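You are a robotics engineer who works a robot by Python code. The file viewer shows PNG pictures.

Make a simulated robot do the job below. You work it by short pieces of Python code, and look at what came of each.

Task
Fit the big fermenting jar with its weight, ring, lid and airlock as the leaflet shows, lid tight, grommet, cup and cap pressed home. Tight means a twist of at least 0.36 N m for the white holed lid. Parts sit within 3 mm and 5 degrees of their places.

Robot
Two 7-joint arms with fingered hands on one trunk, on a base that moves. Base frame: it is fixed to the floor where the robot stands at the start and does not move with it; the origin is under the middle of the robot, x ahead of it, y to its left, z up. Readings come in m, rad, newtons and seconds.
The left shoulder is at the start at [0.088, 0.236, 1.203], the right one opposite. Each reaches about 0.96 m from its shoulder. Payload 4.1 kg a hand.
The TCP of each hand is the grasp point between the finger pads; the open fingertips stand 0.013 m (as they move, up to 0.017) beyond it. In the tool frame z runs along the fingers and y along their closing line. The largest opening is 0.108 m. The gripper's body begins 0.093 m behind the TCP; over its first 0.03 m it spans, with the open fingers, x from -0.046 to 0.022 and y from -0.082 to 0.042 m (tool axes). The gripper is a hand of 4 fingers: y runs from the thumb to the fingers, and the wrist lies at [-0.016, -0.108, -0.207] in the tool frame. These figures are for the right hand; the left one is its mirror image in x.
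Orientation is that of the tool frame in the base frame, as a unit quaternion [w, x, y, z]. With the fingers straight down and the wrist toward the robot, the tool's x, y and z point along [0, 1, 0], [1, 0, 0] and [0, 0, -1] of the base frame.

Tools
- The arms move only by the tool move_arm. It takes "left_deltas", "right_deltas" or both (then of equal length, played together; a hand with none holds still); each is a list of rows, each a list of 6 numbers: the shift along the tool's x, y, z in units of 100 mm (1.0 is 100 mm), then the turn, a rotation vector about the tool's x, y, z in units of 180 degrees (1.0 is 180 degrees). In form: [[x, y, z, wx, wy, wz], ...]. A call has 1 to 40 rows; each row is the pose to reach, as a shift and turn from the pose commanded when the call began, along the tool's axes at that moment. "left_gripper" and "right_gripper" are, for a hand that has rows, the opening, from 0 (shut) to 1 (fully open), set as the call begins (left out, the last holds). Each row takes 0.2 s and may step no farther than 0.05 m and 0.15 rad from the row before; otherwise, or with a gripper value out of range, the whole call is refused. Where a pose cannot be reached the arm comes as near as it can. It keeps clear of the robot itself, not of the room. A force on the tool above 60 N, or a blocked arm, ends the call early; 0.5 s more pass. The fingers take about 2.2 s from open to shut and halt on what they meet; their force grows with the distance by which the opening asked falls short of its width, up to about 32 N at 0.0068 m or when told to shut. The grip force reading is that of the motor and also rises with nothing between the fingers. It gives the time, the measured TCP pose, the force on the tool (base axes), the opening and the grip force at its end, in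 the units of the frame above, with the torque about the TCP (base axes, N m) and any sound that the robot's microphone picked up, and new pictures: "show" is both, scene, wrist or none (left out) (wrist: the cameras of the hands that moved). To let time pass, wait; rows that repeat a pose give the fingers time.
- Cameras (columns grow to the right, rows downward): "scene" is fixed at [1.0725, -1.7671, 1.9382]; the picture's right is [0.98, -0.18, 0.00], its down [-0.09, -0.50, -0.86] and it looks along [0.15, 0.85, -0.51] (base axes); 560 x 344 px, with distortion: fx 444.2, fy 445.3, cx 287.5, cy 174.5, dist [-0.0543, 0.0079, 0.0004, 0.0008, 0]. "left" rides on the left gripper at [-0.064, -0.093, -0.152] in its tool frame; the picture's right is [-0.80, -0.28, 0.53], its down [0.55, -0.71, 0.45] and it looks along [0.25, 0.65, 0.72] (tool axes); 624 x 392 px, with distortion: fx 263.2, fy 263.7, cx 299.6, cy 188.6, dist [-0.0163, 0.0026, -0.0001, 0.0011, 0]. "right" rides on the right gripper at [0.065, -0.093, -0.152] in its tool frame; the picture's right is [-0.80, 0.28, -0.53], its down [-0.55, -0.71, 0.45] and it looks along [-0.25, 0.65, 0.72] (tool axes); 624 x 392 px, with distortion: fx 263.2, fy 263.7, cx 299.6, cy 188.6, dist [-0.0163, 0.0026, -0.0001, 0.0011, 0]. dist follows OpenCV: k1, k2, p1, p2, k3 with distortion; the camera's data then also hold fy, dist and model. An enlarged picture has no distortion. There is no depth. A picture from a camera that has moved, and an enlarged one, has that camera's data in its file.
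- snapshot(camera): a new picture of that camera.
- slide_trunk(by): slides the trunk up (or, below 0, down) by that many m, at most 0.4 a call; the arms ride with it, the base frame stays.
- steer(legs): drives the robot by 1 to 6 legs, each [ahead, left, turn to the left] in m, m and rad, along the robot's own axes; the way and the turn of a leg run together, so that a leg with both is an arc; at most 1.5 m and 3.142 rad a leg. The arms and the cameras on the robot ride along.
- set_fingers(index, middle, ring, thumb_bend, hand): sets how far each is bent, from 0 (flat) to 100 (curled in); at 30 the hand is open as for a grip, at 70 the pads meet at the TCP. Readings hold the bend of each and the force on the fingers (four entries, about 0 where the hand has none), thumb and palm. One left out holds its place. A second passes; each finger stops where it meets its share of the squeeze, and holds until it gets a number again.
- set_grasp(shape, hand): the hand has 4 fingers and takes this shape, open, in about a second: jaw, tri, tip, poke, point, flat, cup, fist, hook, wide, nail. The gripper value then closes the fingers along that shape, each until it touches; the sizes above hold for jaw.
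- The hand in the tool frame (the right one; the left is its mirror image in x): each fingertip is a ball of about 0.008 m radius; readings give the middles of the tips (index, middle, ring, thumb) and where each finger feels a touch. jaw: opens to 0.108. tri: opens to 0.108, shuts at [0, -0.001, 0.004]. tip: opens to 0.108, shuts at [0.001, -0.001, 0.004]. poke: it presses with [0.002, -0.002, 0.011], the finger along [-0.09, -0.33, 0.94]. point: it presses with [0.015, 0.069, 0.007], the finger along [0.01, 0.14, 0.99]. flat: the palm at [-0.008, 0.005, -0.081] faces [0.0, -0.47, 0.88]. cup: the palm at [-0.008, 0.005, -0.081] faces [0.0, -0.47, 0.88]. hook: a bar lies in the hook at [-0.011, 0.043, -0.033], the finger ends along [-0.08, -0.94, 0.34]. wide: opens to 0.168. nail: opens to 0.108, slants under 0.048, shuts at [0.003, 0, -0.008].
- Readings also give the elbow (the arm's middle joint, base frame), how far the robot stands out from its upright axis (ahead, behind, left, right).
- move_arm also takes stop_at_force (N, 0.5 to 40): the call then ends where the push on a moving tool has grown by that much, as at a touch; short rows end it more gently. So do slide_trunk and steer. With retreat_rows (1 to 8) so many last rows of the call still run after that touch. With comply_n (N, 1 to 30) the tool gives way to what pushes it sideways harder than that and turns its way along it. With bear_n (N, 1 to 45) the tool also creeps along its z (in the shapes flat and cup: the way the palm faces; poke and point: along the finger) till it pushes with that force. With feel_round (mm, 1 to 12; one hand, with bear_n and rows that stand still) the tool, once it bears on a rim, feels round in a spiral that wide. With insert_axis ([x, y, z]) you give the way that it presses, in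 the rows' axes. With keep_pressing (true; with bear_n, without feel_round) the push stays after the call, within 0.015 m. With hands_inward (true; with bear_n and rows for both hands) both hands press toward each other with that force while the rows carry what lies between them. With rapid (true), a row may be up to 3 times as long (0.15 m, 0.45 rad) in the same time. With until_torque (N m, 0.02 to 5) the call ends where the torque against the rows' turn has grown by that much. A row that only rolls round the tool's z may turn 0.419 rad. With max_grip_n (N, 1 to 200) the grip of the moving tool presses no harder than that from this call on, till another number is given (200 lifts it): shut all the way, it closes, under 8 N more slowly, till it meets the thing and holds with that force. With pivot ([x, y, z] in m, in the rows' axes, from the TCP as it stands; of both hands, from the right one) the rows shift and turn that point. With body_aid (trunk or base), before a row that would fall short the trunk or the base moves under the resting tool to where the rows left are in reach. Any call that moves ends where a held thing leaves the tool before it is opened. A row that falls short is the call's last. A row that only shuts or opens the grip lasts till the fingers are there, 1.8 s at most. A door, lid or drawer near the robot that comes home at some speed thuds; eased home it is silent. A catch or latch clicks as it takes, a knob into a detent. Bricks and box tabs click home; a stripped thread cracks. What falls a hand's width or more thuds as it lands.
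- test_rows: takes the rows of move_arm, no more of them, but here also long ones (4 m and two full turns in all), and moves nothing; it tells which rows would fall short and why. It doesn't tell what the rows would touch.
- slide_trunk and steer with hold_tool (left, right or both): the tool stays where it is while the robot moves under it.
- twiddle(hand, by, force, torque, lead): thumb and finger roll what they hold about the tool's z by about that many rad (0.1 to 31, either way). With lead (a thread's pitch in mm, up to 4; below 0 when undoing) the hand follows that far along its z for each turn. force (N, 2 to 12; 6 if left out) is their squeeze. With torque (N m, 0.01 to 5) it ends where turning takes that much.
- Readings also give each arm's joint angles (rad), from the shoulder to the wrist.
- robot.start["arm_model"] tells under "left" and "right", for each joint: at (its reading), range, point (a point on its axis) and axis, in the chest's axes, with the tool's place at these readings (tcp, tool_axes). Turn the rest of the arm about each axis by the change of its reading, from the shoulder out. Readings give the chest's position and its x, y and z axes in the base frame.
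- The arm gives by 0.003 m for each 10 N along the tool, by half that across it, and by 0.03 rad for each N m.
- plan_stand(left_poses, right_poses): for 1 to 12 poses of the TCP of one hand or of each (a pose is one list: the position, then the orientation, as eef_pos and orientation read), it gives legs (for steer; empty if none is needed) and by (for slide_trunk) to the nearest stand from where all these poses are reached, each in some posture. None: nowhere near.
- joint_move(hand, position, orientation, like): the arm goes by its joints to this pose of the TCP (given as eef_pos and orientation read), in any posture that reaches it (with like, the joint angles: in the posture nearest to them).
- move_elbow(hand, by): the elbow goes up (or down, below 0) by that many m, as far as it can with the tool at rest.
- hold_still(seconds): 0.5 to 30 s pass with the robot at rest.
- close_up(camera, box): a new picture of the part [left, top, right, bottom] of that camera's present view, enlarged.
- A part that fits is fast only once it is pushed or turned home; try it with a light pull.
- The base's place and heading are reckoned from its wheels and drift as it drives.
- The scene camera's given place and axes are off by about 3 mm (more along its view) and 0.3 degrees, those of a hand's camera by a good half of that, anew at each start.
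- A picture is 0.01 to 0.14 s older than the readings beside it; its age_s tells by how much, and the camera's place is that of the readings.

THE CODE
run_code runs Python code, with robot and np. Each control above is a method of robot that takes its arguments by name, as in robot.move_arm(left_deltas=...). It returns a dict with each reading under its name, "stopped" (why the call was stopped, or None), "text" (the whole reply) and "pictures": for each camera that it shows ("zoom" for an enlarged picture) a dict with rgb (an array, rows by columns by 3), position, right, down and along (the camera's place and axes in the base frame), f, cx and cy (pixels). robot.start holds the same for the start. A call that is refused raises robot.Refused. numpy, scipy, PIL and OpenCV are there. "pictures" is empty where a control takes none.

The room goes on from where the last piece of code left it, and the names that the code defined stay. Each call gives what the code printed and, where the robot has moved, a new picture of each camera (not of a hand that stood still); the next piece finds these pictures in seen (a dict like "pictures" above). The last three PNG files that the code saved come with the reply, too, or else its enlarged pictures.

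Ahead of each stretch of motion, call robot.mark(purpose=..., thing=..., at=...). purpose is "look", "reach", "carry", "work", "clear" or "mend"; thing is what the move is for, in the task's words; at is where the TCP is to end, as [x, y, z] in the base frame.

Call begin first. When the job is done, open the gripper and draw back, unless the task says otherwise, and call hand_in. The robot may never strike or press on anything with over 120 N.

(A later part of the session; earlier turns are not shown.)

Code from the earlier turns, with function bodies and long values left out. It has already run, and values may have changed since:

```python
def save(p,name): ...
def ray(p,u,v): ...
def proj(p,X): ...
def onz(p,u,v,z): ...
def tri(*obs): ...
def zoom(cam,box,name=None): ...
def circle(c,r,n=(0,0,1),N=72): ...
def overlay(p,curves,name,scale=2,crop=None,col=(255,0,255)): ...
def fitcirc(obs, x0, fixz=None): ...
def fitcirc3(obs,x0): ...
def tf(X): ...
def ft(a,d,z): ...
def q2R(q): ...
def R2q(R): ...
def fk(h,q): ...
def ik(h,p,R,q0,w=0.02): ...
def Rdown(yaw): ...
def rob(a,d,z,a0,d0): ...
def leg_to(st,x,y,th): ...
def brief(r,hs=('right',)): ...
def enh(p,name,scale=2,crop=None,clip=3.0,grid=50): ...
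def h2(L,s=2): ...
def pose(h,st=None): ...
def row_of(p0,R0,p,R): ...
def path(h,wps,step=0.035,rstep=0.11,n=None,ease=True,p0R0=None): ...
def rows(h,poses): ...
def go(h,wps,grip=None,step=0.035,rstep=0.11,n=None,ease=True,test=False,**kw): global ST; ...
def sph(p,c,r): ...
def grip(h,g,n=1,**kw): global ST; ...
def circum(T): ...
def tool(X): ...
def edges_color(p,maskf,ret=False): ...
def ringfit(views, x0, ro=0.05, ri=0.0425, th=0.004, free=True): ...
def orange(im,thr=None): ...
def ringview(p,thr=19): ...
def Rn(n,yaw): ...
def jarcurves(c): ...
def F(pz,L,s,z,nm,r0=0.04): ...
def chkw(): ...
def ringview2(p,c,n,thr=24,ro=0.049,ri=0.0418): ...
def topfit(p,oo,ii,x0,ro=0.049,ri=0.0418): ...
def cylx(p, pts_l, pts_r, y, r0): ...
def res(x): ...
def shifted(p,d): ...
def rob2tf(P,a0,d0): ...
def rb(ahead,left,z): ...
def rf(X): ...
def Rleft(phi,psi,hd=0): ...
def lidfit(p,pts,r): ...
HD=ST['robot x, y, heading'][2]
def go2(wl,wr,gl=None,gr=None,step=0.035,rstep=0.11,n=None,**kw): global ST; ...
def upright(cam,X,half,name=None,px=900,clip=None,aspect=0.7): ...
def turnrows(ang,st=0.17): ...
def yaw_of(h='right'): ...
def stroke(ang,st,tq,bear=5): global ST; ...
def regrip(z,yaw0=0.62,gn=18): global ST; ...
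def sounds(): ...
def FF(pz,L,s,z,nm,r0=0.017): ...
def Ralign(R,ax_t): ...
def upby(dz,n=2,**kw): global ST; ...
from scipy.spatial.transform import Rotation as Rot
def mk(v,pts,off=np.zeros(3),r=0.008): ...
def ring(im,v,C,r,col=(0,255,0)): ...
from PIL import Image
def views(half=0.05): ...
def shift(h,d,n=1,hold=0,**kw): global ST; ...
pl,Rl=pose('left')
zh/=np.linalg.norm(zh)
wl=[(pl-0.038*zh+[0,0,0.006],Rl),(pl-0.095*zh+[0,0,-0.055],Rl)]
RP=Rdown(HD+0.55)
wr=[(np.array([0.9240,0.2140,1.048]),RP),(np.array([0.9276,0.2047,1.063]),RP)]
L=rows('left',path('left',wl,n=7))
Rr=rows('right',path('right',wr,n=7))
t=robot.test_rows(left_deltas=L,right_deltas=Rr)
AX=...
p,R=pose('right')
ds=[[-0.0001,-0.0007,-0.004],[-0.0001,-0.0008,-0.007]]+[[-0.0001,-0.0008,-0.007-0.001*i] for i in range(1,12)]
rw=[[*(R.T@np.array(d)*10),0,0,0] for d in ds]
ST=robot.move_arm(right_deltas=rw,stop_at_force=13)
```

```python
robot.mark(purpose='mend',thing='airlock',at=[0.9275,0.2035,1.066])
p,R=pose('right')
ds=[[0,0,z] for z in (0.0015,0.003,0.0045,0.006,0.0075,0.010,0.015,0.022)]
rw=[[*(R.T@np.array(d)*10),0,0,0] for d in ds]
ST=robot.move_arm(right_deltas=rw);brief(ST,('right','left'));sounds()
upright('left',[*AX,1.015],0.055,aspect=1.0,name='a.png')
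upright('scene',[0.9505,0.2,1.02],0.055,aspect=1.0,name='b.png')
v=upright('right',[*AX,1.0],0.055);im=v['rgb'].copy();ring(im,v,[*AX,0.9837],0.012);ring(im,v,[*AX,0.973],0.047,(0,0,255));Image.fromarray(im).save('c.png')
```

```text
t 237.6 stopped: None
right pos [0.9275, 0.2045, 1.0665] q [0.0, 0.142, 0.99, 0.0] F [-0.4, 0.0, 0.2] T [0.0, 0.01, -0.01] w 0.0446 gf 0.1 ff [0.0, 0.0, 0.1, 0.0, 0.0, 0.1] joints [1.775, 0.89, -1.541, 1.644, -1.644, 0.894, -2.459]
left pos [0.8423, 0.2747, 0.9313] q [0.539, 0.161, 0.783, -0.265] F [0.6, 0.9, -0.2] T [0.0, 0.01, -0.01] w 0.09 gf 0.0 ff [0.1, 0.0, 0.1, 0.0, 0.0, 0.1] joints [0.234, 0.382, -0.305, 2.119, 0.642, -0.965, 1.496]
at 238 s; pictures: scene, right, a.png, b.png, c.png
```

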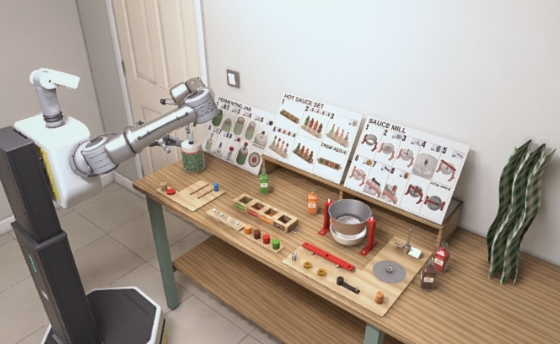

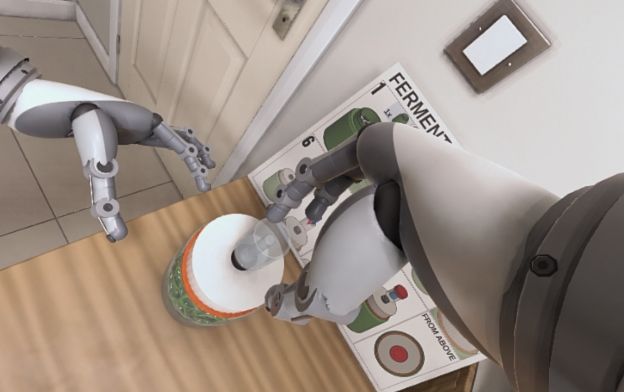

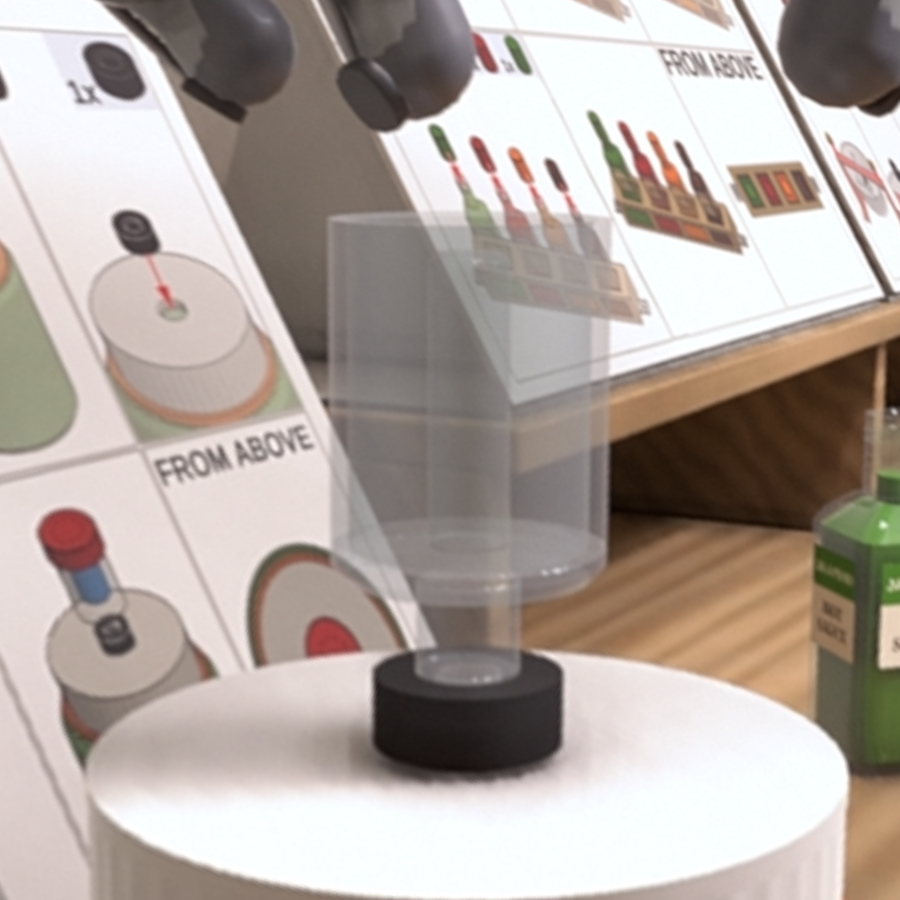

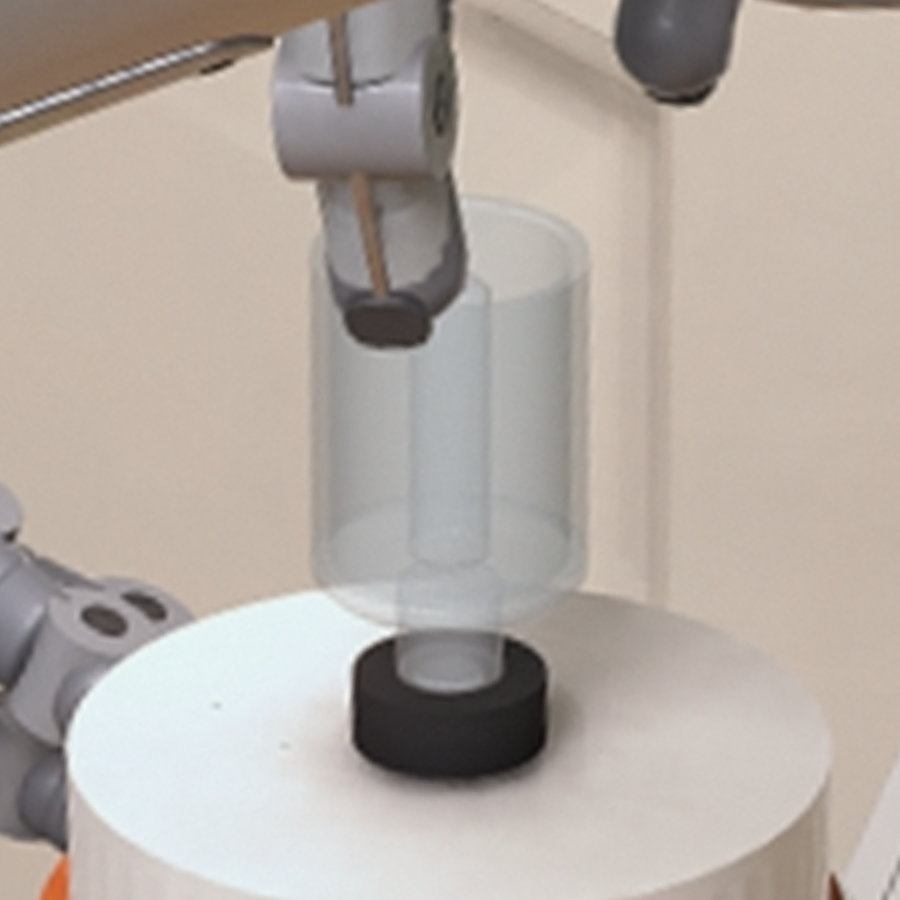

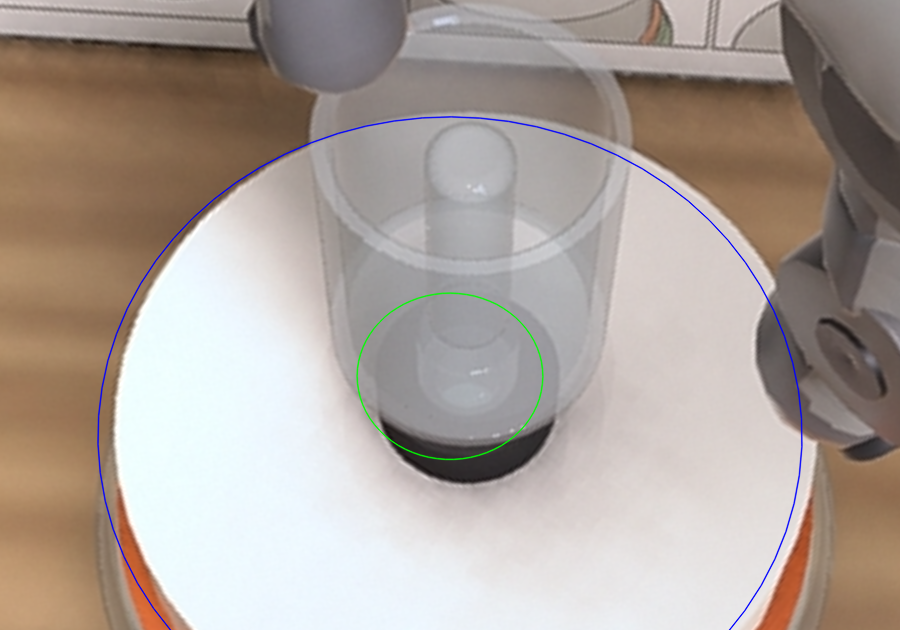

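```python
z=zoom('left',[255,60,480,250]);Image.fromarray(np.asarray(z['rgb']).astype(np.uint8)).save('a.png');print(z['rgb'].shape)
upright('scene',[0.95,-0.03,0.86],0.19,name='b.png',aspect=0.55,px=1100)
print(ST['right_fingertips'],ST['right_bend'],ST['left_fingertips'],ST['left_bend'])
```

```text
(388, 624, 3)
[[0.0199, 0.0168, 0.0053], [-0.0089, 0.0382, 0.0043], [-0.0271, -0.0081, -0.0604], [-0.0042, -0.0378, 0.0025]] [59.0, 48.0, 95.0, 50.0] [[-0.0091, 0.0445, 0.004], [0.0095, 0.0921, -0.019], [0.0283, 0.0917, -0.0232], [0.0069, -0.059, 0.0016]] [42.0, 14.0, 10.0, 10.0]
at 238 s; pictures: a.png, b.png
```

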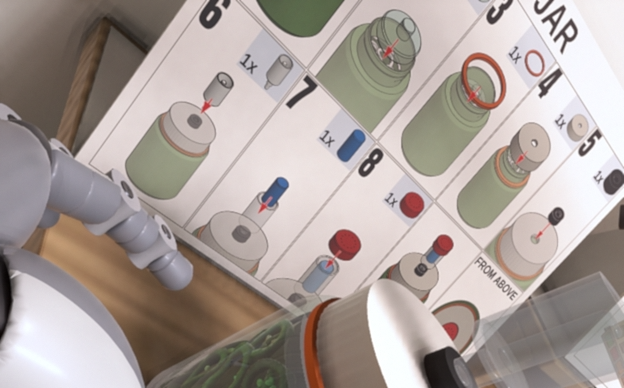

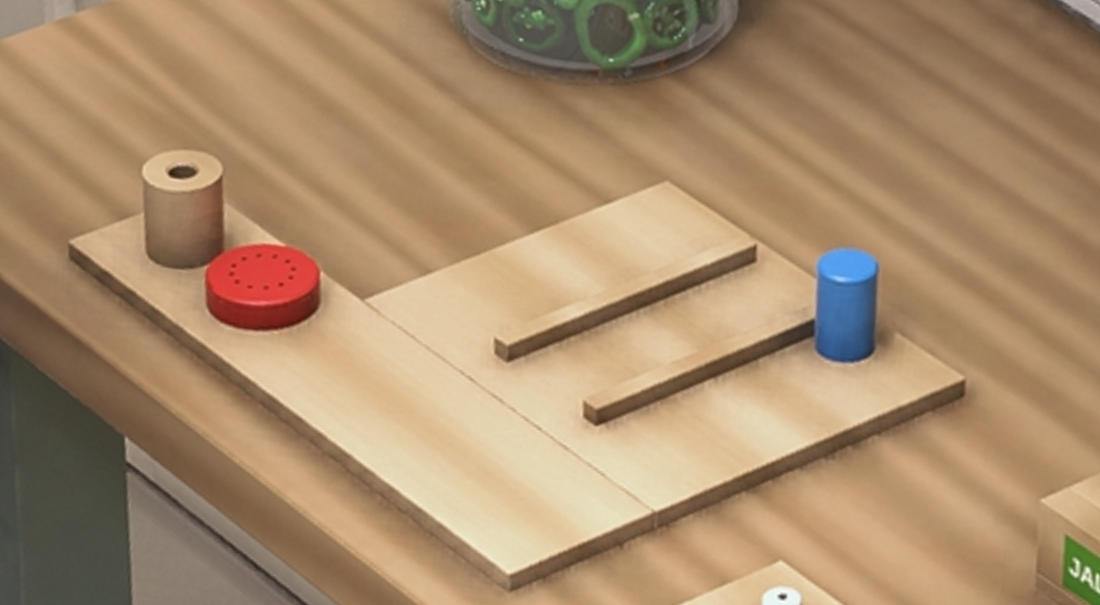

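```python
AX=np.array([0.9224,0.2148])
RG2=Rleft(np.radians(10),np.radians(24),HD)@Rot.from_rotvec([0,0,-np.radians(15)]).as_matrix()
mid=np.array([-0.0042,0,0.0033])
pG2=np.array([*AX,0.9845])-RG2@mid
for nm,t in dict(ix=[-0.0093,0.0186,0.0043],th=[0.001,-0.0186,0.0023],ix57=[-0.0096,0.025,0.0043],mido=[0.009,0.092,-0.019],ringo=[0.028,0.092,-0.023],cam=[-0.064,-0.093,-0.152],wrist=[0.016,-0.108,-0.207]).items():
    X=pG2+RG2@np.array(t);print(nm,X,np.linalg.norm(X[:2]-AX).round(4))
print(pG2)
pl,Rl=pose('left')
wl=[(pG2-0.075*RG2[:,2]*[1,1,0]+[0,0,0.004],RG2),(pG2-0.035*RG2[:,2],RG2),(pG2,RG2)]
BELL=np.array([1.0266,-0.0209,0.882])
RB=Rdown(HD+0.3)
wr=[(np.array([0.955,0.135,1.06]),Rdown(HD+0.48)),(np.array([1.015,0.0,0.985]),RB),(BELL+[0,0,0.04],RB)]
N=13
PL=path('left',wl,n=N);PR=path('right',wr,n=N)
for (a,Ra),(b,Rb_) in zip(PL,PR):
    ix=a+Ra@np.array([-0.0096,0.025,0.0043]);print(a,b,'index r,z',np.linalg.norm(ix[:2]-AX).round(3),ix[2].round(4))
L=rows('left',PL);Rr=rows('right',PR)
print(robot.test_rows(left_deltas=L,right_deltas=Rr)['text'])
```

```text
ix [0.935  0.2295 0.9842] 0.0193
th [0.9098 0.2001 0.9847] 0.0193
ix57 [0.9383 0.2348 0.9829] 0.0255
mido [0.9468 0.304  0.9602] 0.0924
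ringo [0.935  0.3069 0.945 ] 0.0929
cam [0.791  0.2224 1.1224] 0.1316
wrist [0.7061 0.2436 1.0777] 0.2182
[0.918  0.2168 0.9821]
[0.8432 0.2741 0.9397] [0.9332 0.1898 1.0661] index r,z 0.097 0.9413
[0.8451 0.2728 0.9497] [0.9403 0.1714 1.0648] index r,z 0.095 0.9511
[0.8481 0.2705 0.9603] [0.9487 0.1503 1.0622] index r,z 0.091 0.9616
[0.8523 0.2674 0.9706] [0.9581 0.1275 1.0587] index r,z 0.086 0.9718
[0.8576 0.2634 0.9795] [0.9689 0.1021 1.0519] index r,z 0.08 0.9805
[0.8637 0.2588 0.986 ] [0.9806 0.075  1.0414] index r,z 0.073 0.9868
[0.8717 0.2527 0.9909] [0.9921 0.0487 1.0277] index r,z 0.064 0.9917
[0.882  0.2447 0.9947] [1.0026 0.0257 1.0119] index r,z 0.052 0.9955
[0.8918 0.2371 0.9964] [1.011  0.0079 0.9952] index r,z 0.042 0.9972
[0.9    0.2308 0.9951] [ 1.0171 -0.0039  0.9783] index r,z 0.034 0.9959
[0.9072 0.2252 0.9914] [ 1.0215 -0.0122  0.9583] index r,z 0.029 0.9922
[0.9133 0.2205 0.9867] [ 1.0246 -0.0178  0.9384] index r,z 0.026 0.9875
[0.918  0.2168 0.9821] [ 1.0266 -0.0209  0.922 ] index r,z 0.026 0.9829
every row is in reach
left fingertips at the last pose, as now bent (base frame): [[0.948, 0.252, 0.977], [0.947, 0.304, 0.958], [0.935, 0.307, 0.944], [0.886, 0.167, 0.988]]
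right fingertips at the last pose, as now bent (base frame): [[1.019, 0.003, 0.917], [1.055, 0.007, 0.918], [1.047, -0.042, 0.982], [1.012, -0.056, 0.919]]
at 238 s; pictures: scene
```

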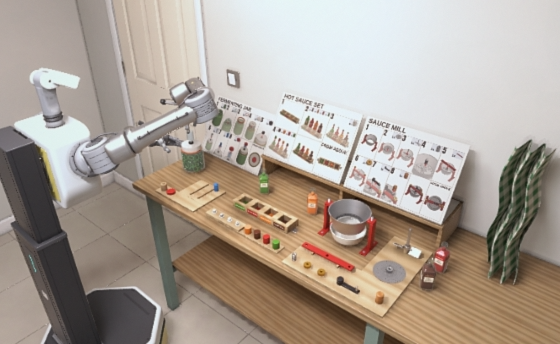

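```python
robot.mark(purpose='mend',thing='grommet',at=[float(v) for v in pG2])
ST=robot.set_fingers(index=57,thumb_bend=58,hand='left');print(ST['left_fingertips'],ST['left_bend'])
L=rows('left',path('left',wl,n=13));Rr=rows('right',path('right',wr,n=13))
ST=robot.move_arm(left_deltas=L,right_deltas=Rr,right_gripper=0.42);brief(ST,('left','right'));sounds()
print(ST['left_fingertips'],ST['left_bend'],ST.get('left_touch'));print(ST['right_fingertips'])
def views(half=0.045,zt=0.9855):
    pl,Rl=pose('left');tips=[pl+Rl@np.array(t) for t in ST['left_fingertips']]
    print('tips',tips[0],tips[3],'r',np.linalg.norm(tips[0][:2]-AX),np.linalg.norm(tips[3][:2]-AX))
    v=upright('left',[*AX,0.99],half,px=900)
    im=mk(v,[tips[0],tips[3]],r=0.0066);ring(im,v,[*AX,zt],0.012);Image.fromarray(im).save('a.png')
    so=np.array([0.9505-AX[0],0.2-AX[1],0.0037])
    v=upright('scene',np.array([*AX,0.99])+so,half,px=900)
    im=mk(v,[tips[0],tips[3]],off=so,r=0.0066);ring(im,v,np.array([*AX,zt])+so,0.012);Image.fromarray(im).save('b.png')
views()
vb=upright('right',BELL-[0,0,0.012],0.04,name='c.png')
```

```text
[[-0.0091, 0.0252, 0.0048], [0.0095, 0.0921, -0.019], [0.0283, 0.0917, -0.0232], [0.0051, -0.0448, 0.0048]] [56.0, 14.0, 10.0, 15.0]
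t 242.3 stopped: None
left pos [0.9192, 0.2149, 0.9845] q [0.491, 0.167, 0.82, -0.242] F [0.0, -2.2, 3.8] T [0.05, -0.11, 0.0] w 0.0388 gf 1.9 ff [3.6, 0.1, 0.0, 0.0, 0.0, 0.0] joints [0.468, 0.262, -0.461, 2.101, 0.393, -1.227, 1.691]
right pos [1.0274, -0.0206, 0.921] q [-0.001, 0.263, 0.965, 0.003] F [-0.1, 0.2, 0.7] T [0.03, -0.03, -0.01] w 0.0455 gf 0.1 ff [0.0, 0.1, 0.0, 0.1, 0.0, 0.0] joints [1.491, 1.384, -1.672, 2.035, -2.059, 0.714, -2.19]
[[-0.0083, 0.0273, 0.0034], [0.0095, 0.0921, -0.019], [0.0283, 0.0917, -0.0232], [0.0019, -0.0264, 0.0023]] [56.0, 14.0, 10.0, 58.0] [[-0.0048, 0.0292, 0.0118], None, None, None]
[[0.0096, 0.0301, 0.0058], [-0.0086, 0.0303, 0.0033], [-0.0271, -0.0081, -0.0604], [-0.0029, -0.0309, 0.0029]]
tips [0.9395 0.2353 0.9841] [0.9065 0.1918 0.988 ] r 0.026650407993340213 0.02793438638339677
at 242 s; pictures: scene, right, left, a.png, b.png, c.png
```

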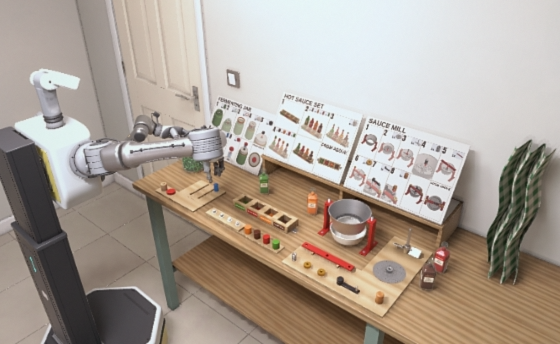

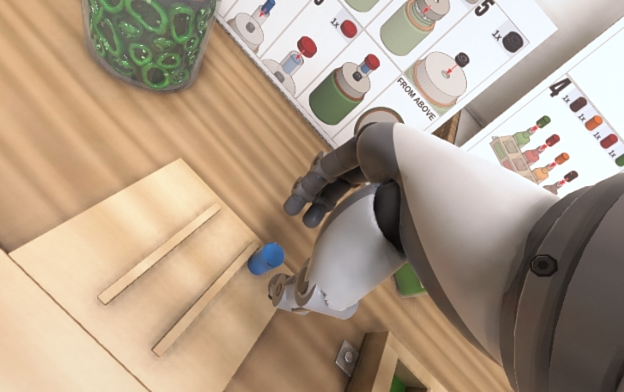

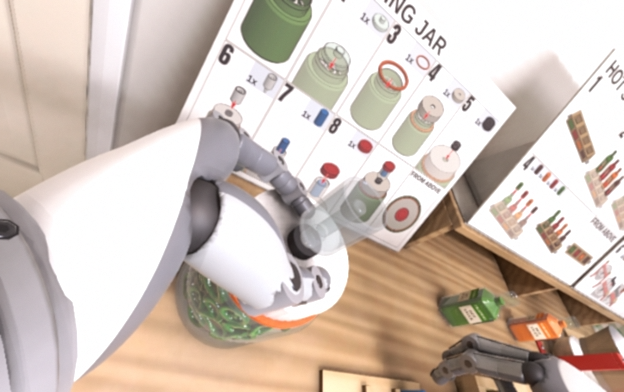

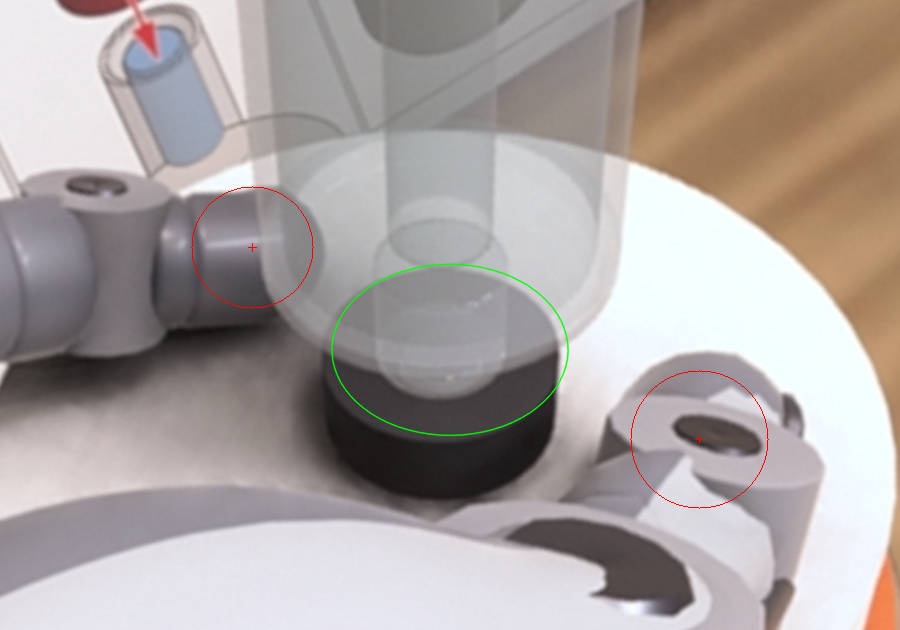

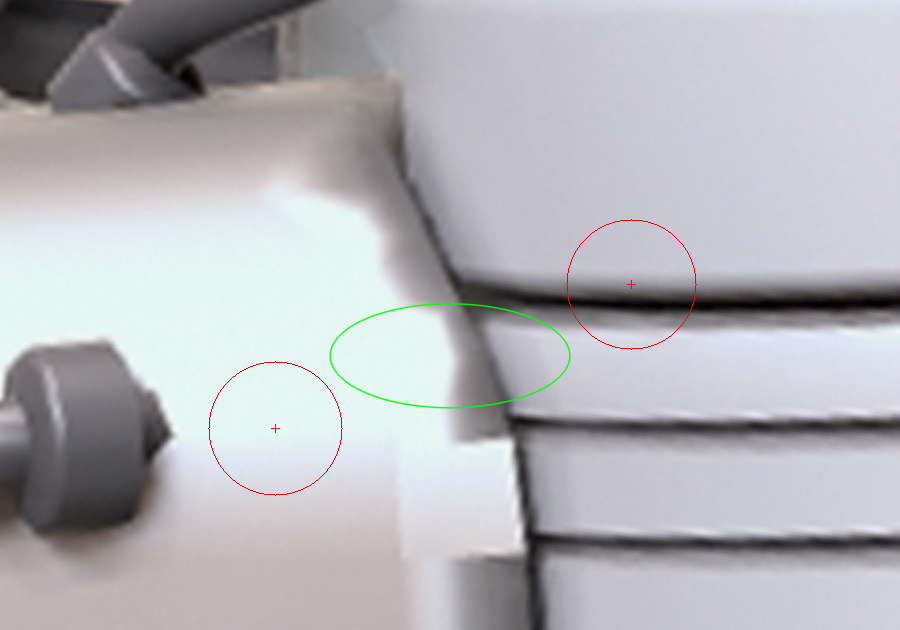

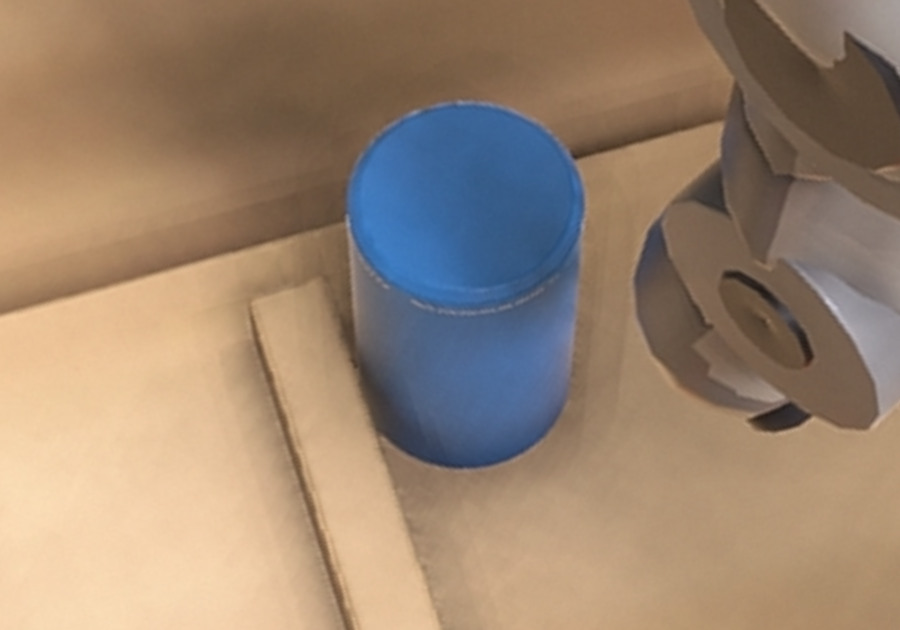

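```python
ST=robot.set_fingers(index=64,thumb_bend=64,hand='left');brief(ST,('left',));sounds();print(ST['left_fingertips'],ST['left_bend'],ST.get('left_touch'))
def lview(half=0.04,zt=0.9855):
    pl,Rl=pose('left');tips=[pl+Rl@np.array(t) for t in ST['left_fingertips']]
    print('tips',tips[0],tips[3],'r',np.linalg.norm(tips[0][:2]-AX),np.linalg.norm(tips[3][:2]-AX))
    for t in (ST.get('left_touch') or []):
        if t is not None: X=pl+Rl@np.array(t);print('touch',X,np.linalg.norm(X[:2]-AX))
    v=upright('left',[*AX,0.99],half,px=900)
    im=mk(v,[tips[0],tips[3]],r=0.0066);ring(im,v,[*AX,zt],0.012);Image.fromarray(im).save('a.png')
lview()
```

```text
t 243.6 stopped: None
left pos [0.919, 0.2152, 0.9825] q [0.491, 0.165, 0.82, -0.242] F [2.1, -1.1, 0.9] T [0.0, -0.02, 0.0] w 0.021 gf 2.2 ff [2.7, 0.0, 0.0, 0.0, 1.5, 0.0] joints [0.469, 0.262, -0.461, 2.1, 0.393, -1.229, 1.693]
>> left_mean force: [0.29, -0.71, 1.66]
>> right_mean force: [0.07, 0.09, -0.14]
[[-0.0066, 0.0184, 0.0037], [0.0095, 0.0921, -0.019], [0.0283, 0.0917, -0.0232], [-0.0004, -0.0166, 0.0021]] [63.0, 14.0, 10.0, 45.0] [[-0.0043, 0.0147, 0.0041], None, None, [-0.001, -0.01, 0.0017]]
tips [0.9341 0.2282 0.9825] [0.9123 0.2003 0.9859] r 0.017754156395860456 0.017720732421927534
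touch [0.9314 0.2249 0.9812] 0.013587798041098323
touch [0.9156 0.2059 0.9851] 0.011167450038790659
at 244 s; pictures: scene, left, a.png
```

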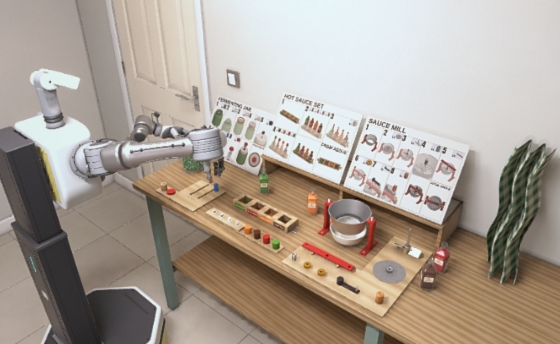

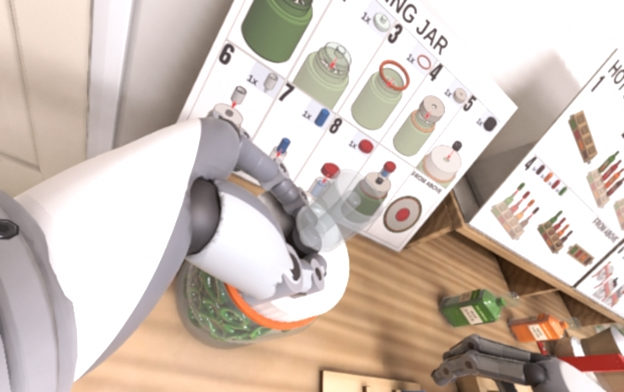

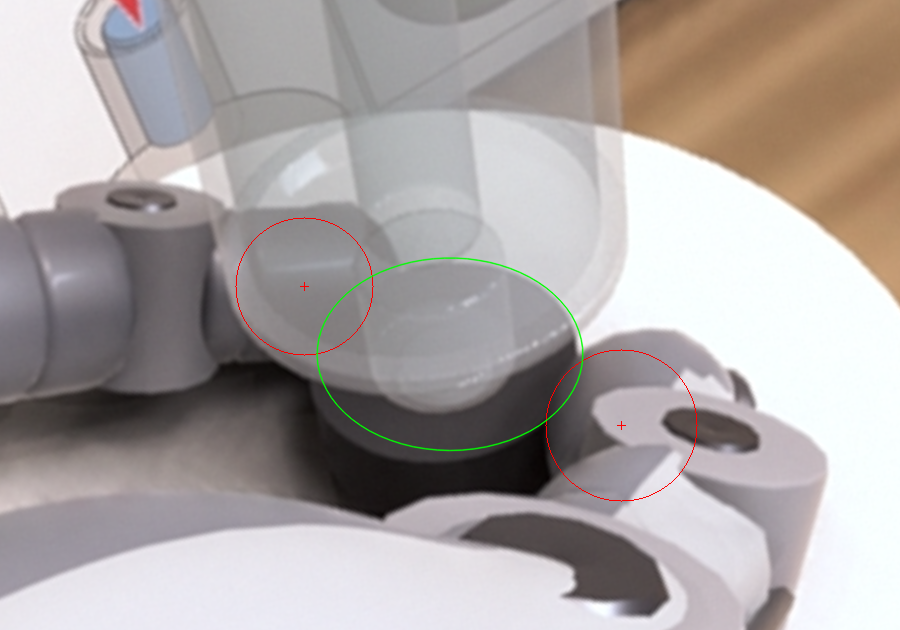

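```python
p,R=pose('left')
c=np.array([-0.0035,0.001,0.003])
def rollrow(a,d):
    Q=Rot.from_rotvec([0,0,a]).as_matrix();t=c-Q@c+R.T@np.array(d)
    return [*(t*10),0,0,a/np.pi]
a=np.radians(6)
Rn_=R@Rot.from_rotvec([0,0,a]).as_matrix()
print([(p+R@c+Rn_@(np.array(t)-c)).round(4) for t in (ST['left_fingertips'][0],ST['left_fingertips'][3])])
ST=robot.move_arm(left_deltas=[rollrow(a/2,[0,0,0]),rollrow(a,[0,0,0])]);brief(ST,('left',));sounds()
ST=robot.set_fingers(index=67,thumb_bend=66,hand='left');brief(ST,('left',));sounds();print(ST['left_fingertips'],ST['left_bend'],ST.get('left_touch'))
lview()
upright('left',[*AX,1.005],0.06,aspect=0.9,name='b.png')
```

```text
[array([0.9347, 0.2277, 0.9842]), array([0.9116, 0.2007, 0.9842])]
t 244.8 stopped: stopped in row 2 (left hand): the held thing left the tool; the commanded pose is now the measured one
left pos [0.9195, 0.2168, 0.9828] q [0.5, 0.205, 0.813, -0.218] F [-0.4, -0.8, 0.0] T [0.02, 0.01, -0.01] w 0.0242 gf 0.6 ff [0.0, 0.0, 0.1, 0.0, 2.1, 0.0] joints [0.456, 0.283, -0.473, 2.096, 0.387, -1.145, 1.621]
t 246.2 stopped: None
left pos [0.9207, 0.2162, 0.9832] q [0.5, 0.205, 0.813, -0.217] F [1.8, 0.8, 0.3] T [0.01, -0.01, -0.01] w 0.0366 gf 1.4 ff [2.7, 0.1, 0.0, 0.0, 0.0, 0.0] joints [0.457, 0.281, -0.473, 2.094, 0.386, -1.145, 1.621]
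>> left_mean force: [3.01, 1.6, 1.42]
>> right_mean force: [-0.03, 0.08, -0.14]
[[-0.0082, 0.0151, 0.0037], [0.0095, 0.0921, -0.019], [0.0283, 0.0917, -0.0232], [0.003, -0.0362, 0.0008]] [65.0, 14.0, 10.0, 48.0] [[-0.0061, 0.0089, 0.0025], None, None, None]
tips [0.9351 0.2256 0.9869] [0.9001 0.1864 0.9855] r 0.01666497130341061 0.03613830391635569
touch [0.9299 0.2214 0.9864] 0.010030850195087126
at 247 s; pictures: scene, left, a.png, b.png
```

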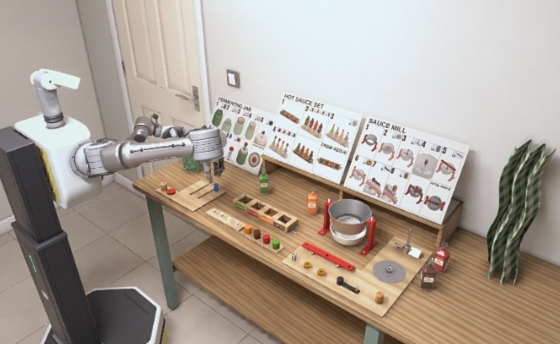

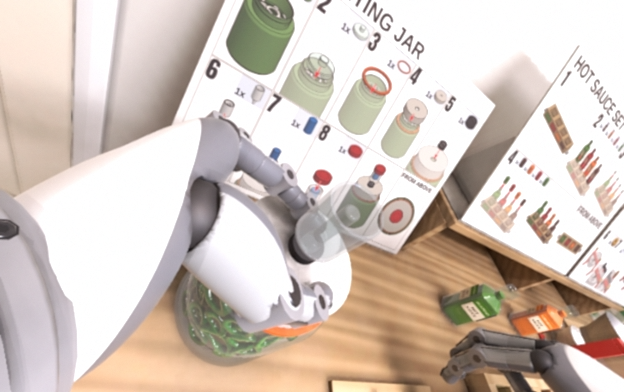

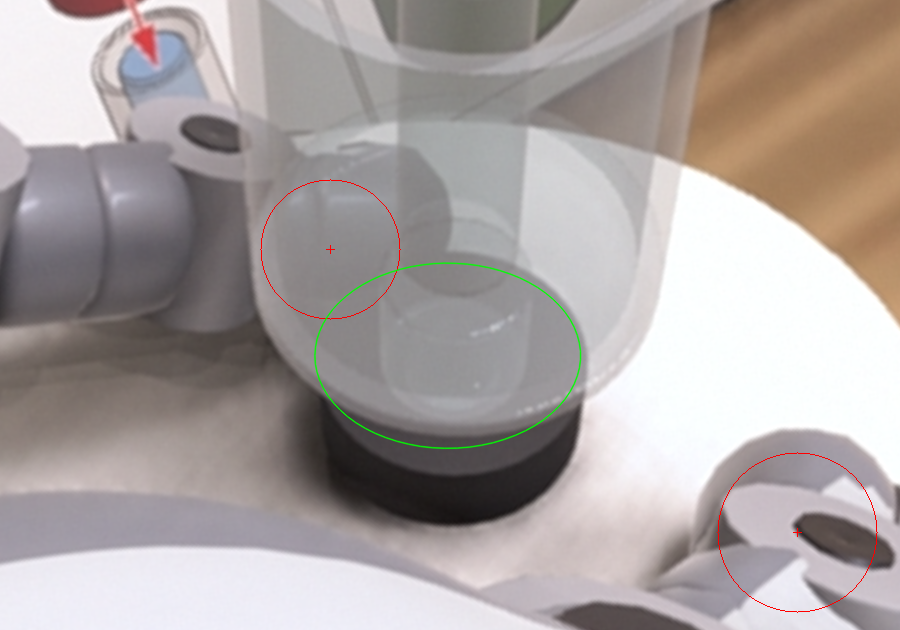

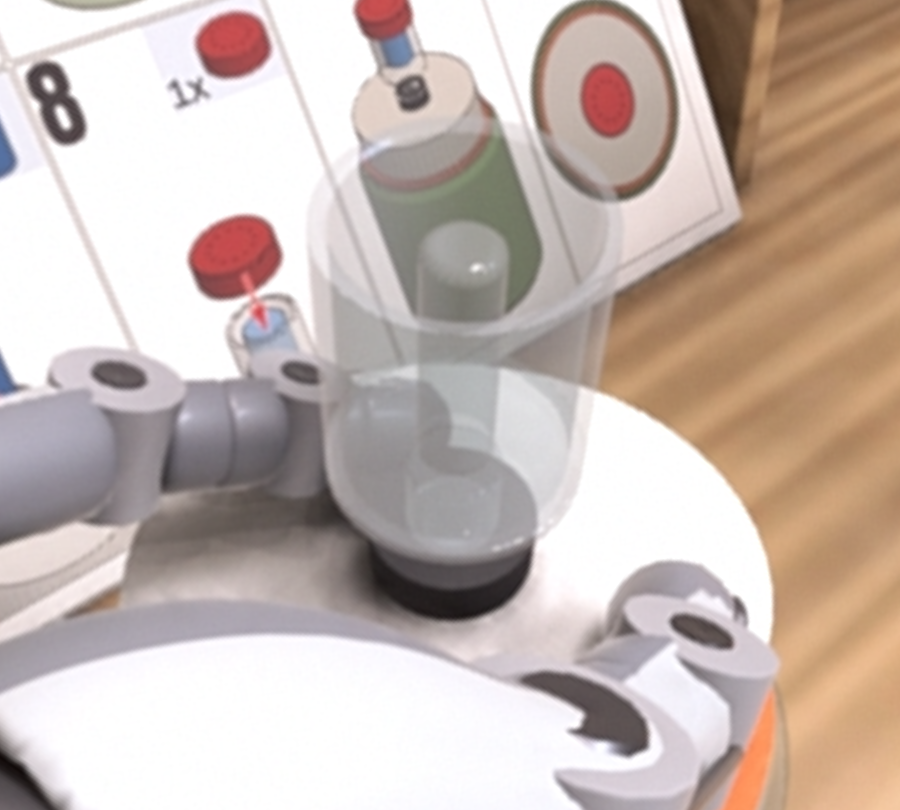

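```python
ST=robot.set_fingers(index=60,hand='left');brief(ST,('left',));sounds();print(ST['left_fingertips'],ST['left_bend'],ST.get('left_touch'))
ST=robot.set_fingers(thumb_bend=60,hand='left');brief(ST,('left',));sounds();print(ST['left_fingertips'],ST['left_bend'],ST.get('left_touch'))
lview()
upright('left',[*AX,1.005],0.06,aspect=0.9,name='b.png')
```

```text
t 248.7 stopped: None
left pos [0.9191, 0.2174, 0.9821] q [0.5, 0.205, 0.813, -0.218] F [0.4, -0.5, 0.8] T [-0.06, 0.0, -0.01] w 0.0434 gf 0.4 ff [0.1, 0.1, 0.0, 0.0, 1.1, 0.1] joints [0.454, 0.286, -0.471, 2.096, 0.391, -1.143, 1.62]
>> left_mean force: [0.66, 0.37, 0.05]
>> right_mean force: [0.0, 0.04, -0.16]
[[-0.0089, 0.0215, 0.0048], [0.0095, 0.0921, -0.019], [0.0283, 0.0917, -0.0232], [0.003, -0.0362, 0.0008]] [60.0, 14.0, 10.0, 48.0] [None, None, None, [0.0099, -0.0375, 0.0105]]
t 249.6 stopped: None
left pos [0.9167, 0.217, 0.9842] q [0.499, 0.205, 0.813, -0.219] F [-1.1, -1.3, 3.1] T [-0.11, 0.03, 0.03] w 0.03 gf 1.8 ff [0.1, 0.0, 0.1, 0.0, 3.6, 0.0] joints [0.454, 0.286, -0.469, 2.098, 0.396, -1.145, 1.62]
>> left_mean force: [-1.08, -0.78, 2.92]
>> right_mean force: [0.14, -0.2, 0.01]
[[-0.0089, 0.0215, 0.0048], [0.0095, 0.0921, -0.019], [0.0283, 0.0917, -0.0232], [0.0011, -0.0228, 0.0039]] [60.0, 14.0, 10.0, 61.0] [None, None, None, [0.0087, -0.0247, 0.0136]]
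tips [0.9357 0.2309 0.987 ] [0.9065 0.1962 0.9851] r 0.02092805849246482 0.0244560330722883
touch [0.9092 0.1901 0.9746] 0.027968141669292398
at 250 s; pictures: scene, left, a.png, b.png
```

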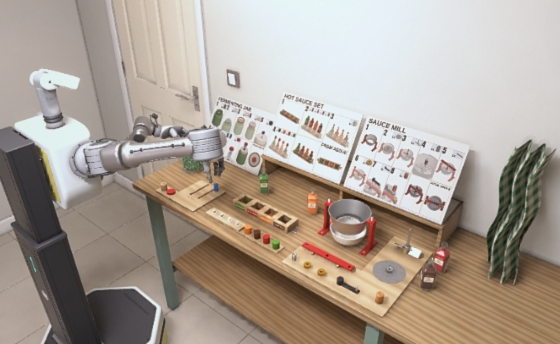

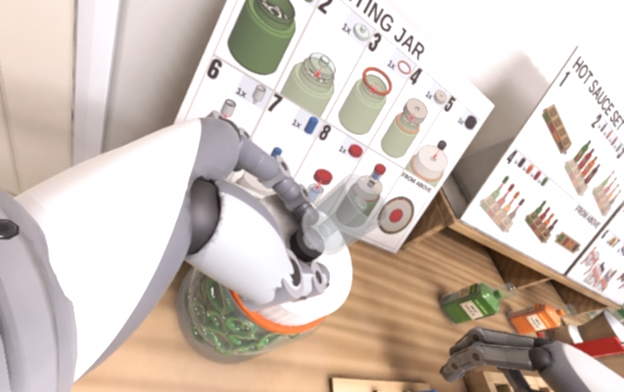

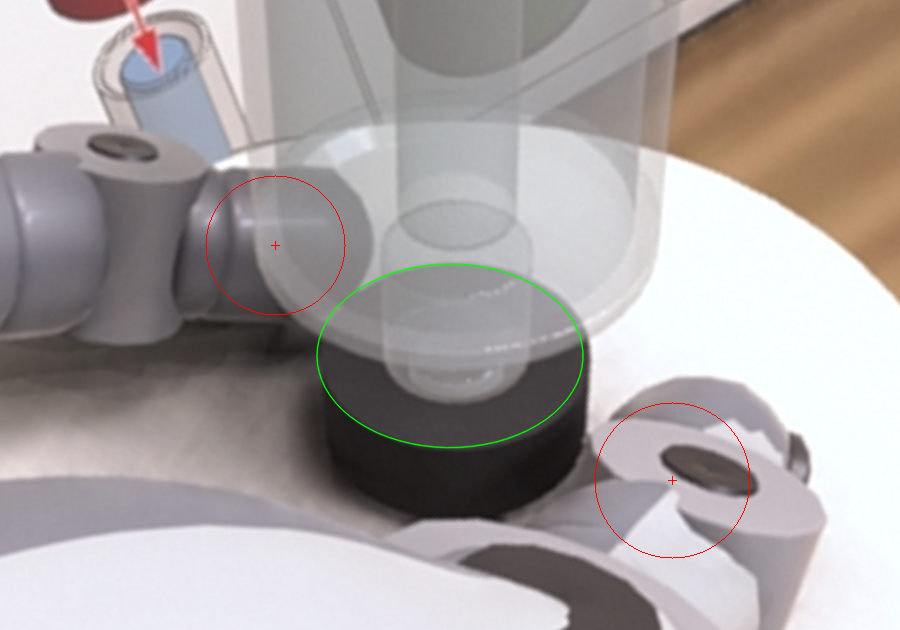

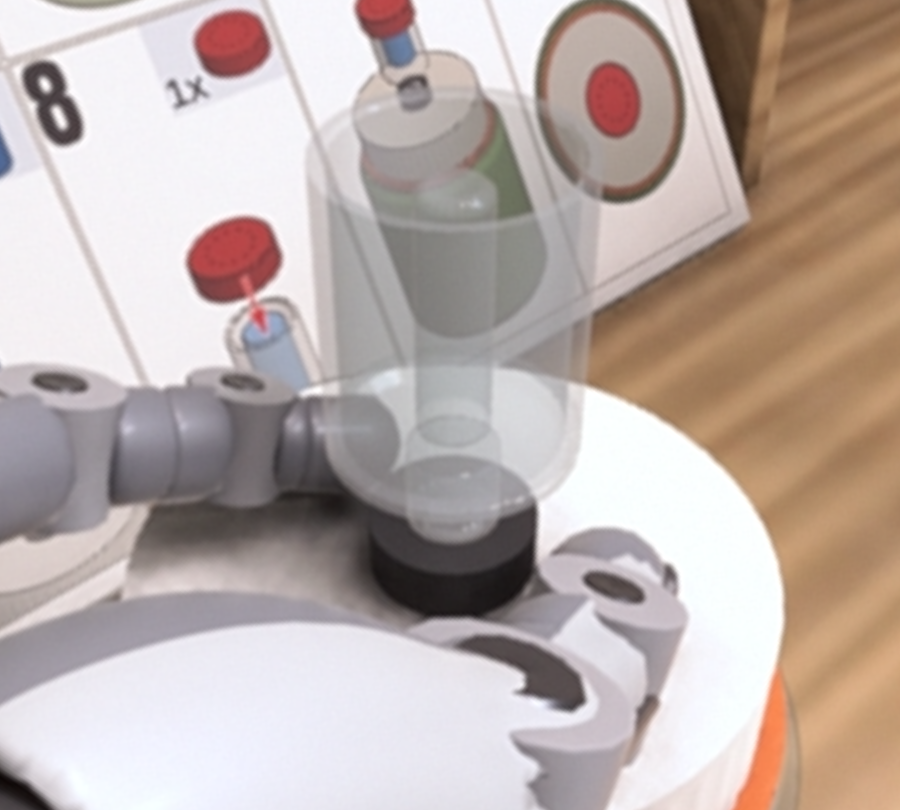

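```python
RG3=Rleft(np.radians(10),np.radians(24),HD)@Rot.from_rotvec([0,0,-np.radians(14)]).as_matrix()
zh=np.array([RG3[0,2],RG3[1,2],0]);zh/=np.linalg.norm(zh)
mid=np.array([-0.0042,0.0,0.0039])
pG3=np.array([0.9224,0.2145,0.9907])-0.0017*zh-RG3@mid
print(pG3)
# rows are counted from the commanded pose (unloaded pose measured two calls ago)
pc=np.array([0.9193,0.2171,0.9824]);Rc=q2R([0.5,0.205,0.813,-0.218])
P=path('left',[(pG3,RG3)],n=3,p0R0=(pc,Rc))
robot.mark(purpose='mend',thing='grommet',at=[float(v) for v in pG3])
ST=robot.move_arm(left_deltas=[row_of(pc,Rc,a,b) for a,b in P]);brief(ST,('left',));sounds();print(ST['left_fingertips'],ST['left_bend'],ST.get('left_touch'))
lview()
```

```text
[0.9163 0.2179 0.9886]
t 250.7 stopped: None
left pos [0.9151, 0.2174, 0.9895] q [0.49, 0.174, 0.821, -0.236] F [0.4, 0.6, -0.5] T [0.02, 0.02, -0.05] w 0.027 gf 0.0 ff [0.0, 0.1, 0.1, 0.1, 0.1, 0.0] joints [0.473, 0.274, -0.456, 2.115, 0.401, -1.232, 1.681]
[[-0.0089, 0.0215, 0.0048], [0.0095, 0.0921, -0.019], [0.0283, 0.0917, -0.0232], [0.0009, -0.0205, 0.003]] [60.0, 14.0, 10.0, 46.0] None
tips [0.9338 0.232  0.9908] [0.9063 0.1988 0.9919] r 0.020652159422541342 0.022729321316519828
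at 251 s; pictures: scene, left, a.png
```

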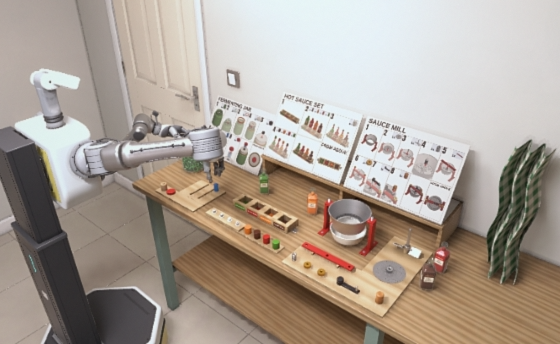

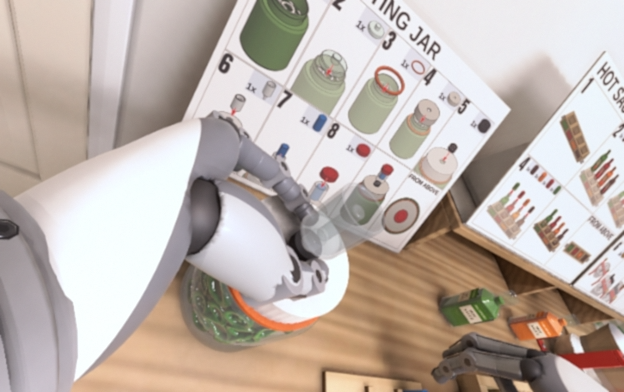

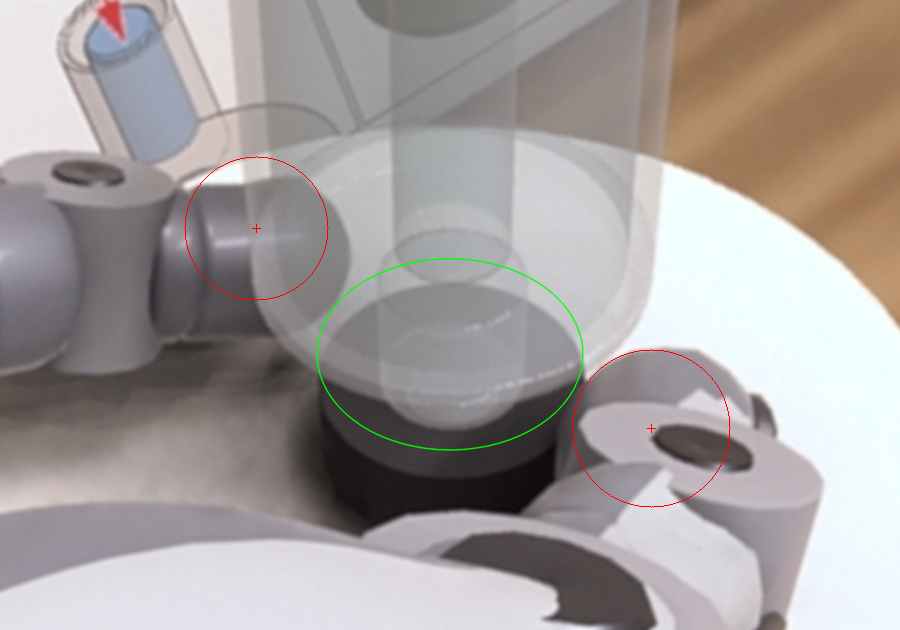

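```python
lview()
s=robot.snapshot(camera='left')['pictures']['left'];pl,Rl=pose('left')
print(Rl.T@(np.array(s['position'])-pl), Rl.T@np.array(s['along']), s.get('age_s'))
z=zoom('left',[262,180,362,300]);print(Rl.T@(np.array(z['position'])-pl))
Image.fromarray(np.asarray(z['rgb']).astype(np.uint8)).save('b.png')
```

```text
tips [0.9338 0.232  0.9908] [0.9063 0.1988 0.9919] r 0.020652159422541342 0.022729321316519828
[-0.0618 -0.0926 -0.1515] [0.2484 0.6491 0.7191] 0.043
[-0.0618 -0.0926 -0.1515]
at 251 s; pictures: a.png, b.png
```

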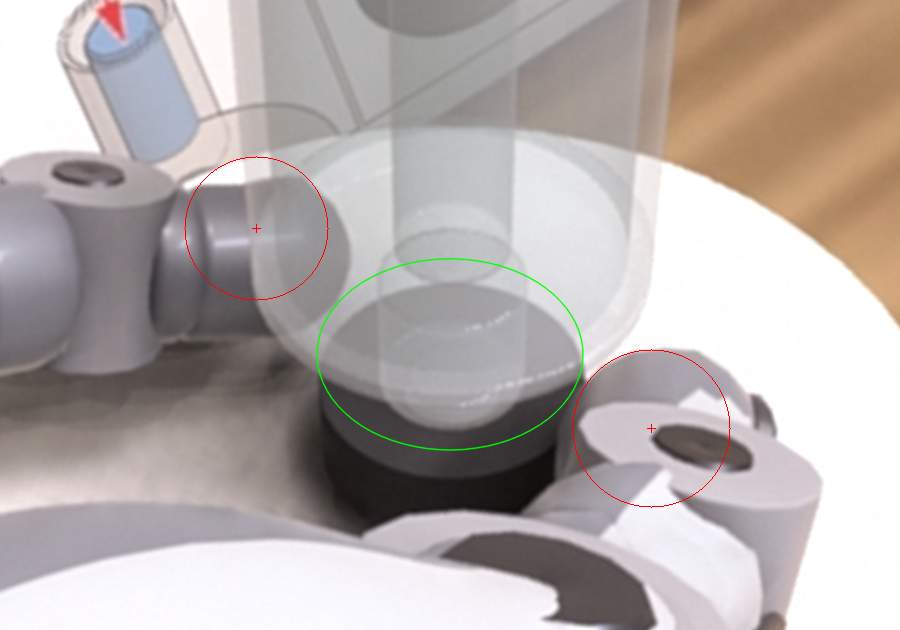

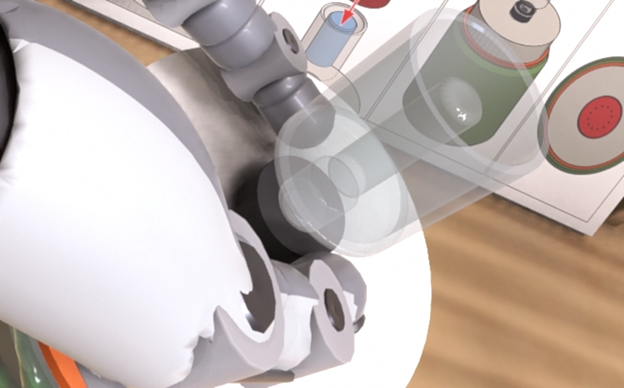

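```python
ST=robot.set_fingers(index=62,thumb_bend=63,hand='left');brief(ST,('left',));sounds();print(ST['left_fingertips'],ST['left_bend'],ST.get('left_touch'))
lview()
z=zoom('left',[262,180,362,300]);Image.fromarray(np.asarray(z['rgb']).astype(np.uint8)).save('b.png')
```

```text
t 251.7 stopped: None
left pos [0.915, 0.2173, 0.9894] q [0.49, 0.174, 0.821, -0.236] F [-0.6, 0.3, -0.3] T [-0.01, 0.0, -0.03] w 0.0224 gf 0.3 ff [0.1, 0.0, 0.0, 0.1, 0.1, 0.0] joints [0.473, 0.274, -0.456, 2.115, 0.401, -1.232, 1.679]
>> left_mean force: [-0.13, -0.04, -0.15]
>> right_mean force: [-0.2, -0.04, -0.05]
[[-0.0084, 0.0186, 0.0052], [0.0095, 0.0921, -0.019], [0.0283, 0.0917, -0.0232], [0.0016, -0.0178, 0.0027]] [62.0, 14.0, 10.0, 43.0] None
tips [0.9322 0.2293 0.9907] [0.907  0.2011 0.9907] r 0.01755375349026856 0.020574192860138396
at 252 s; pictures: scene, left, a.png, b.png
```

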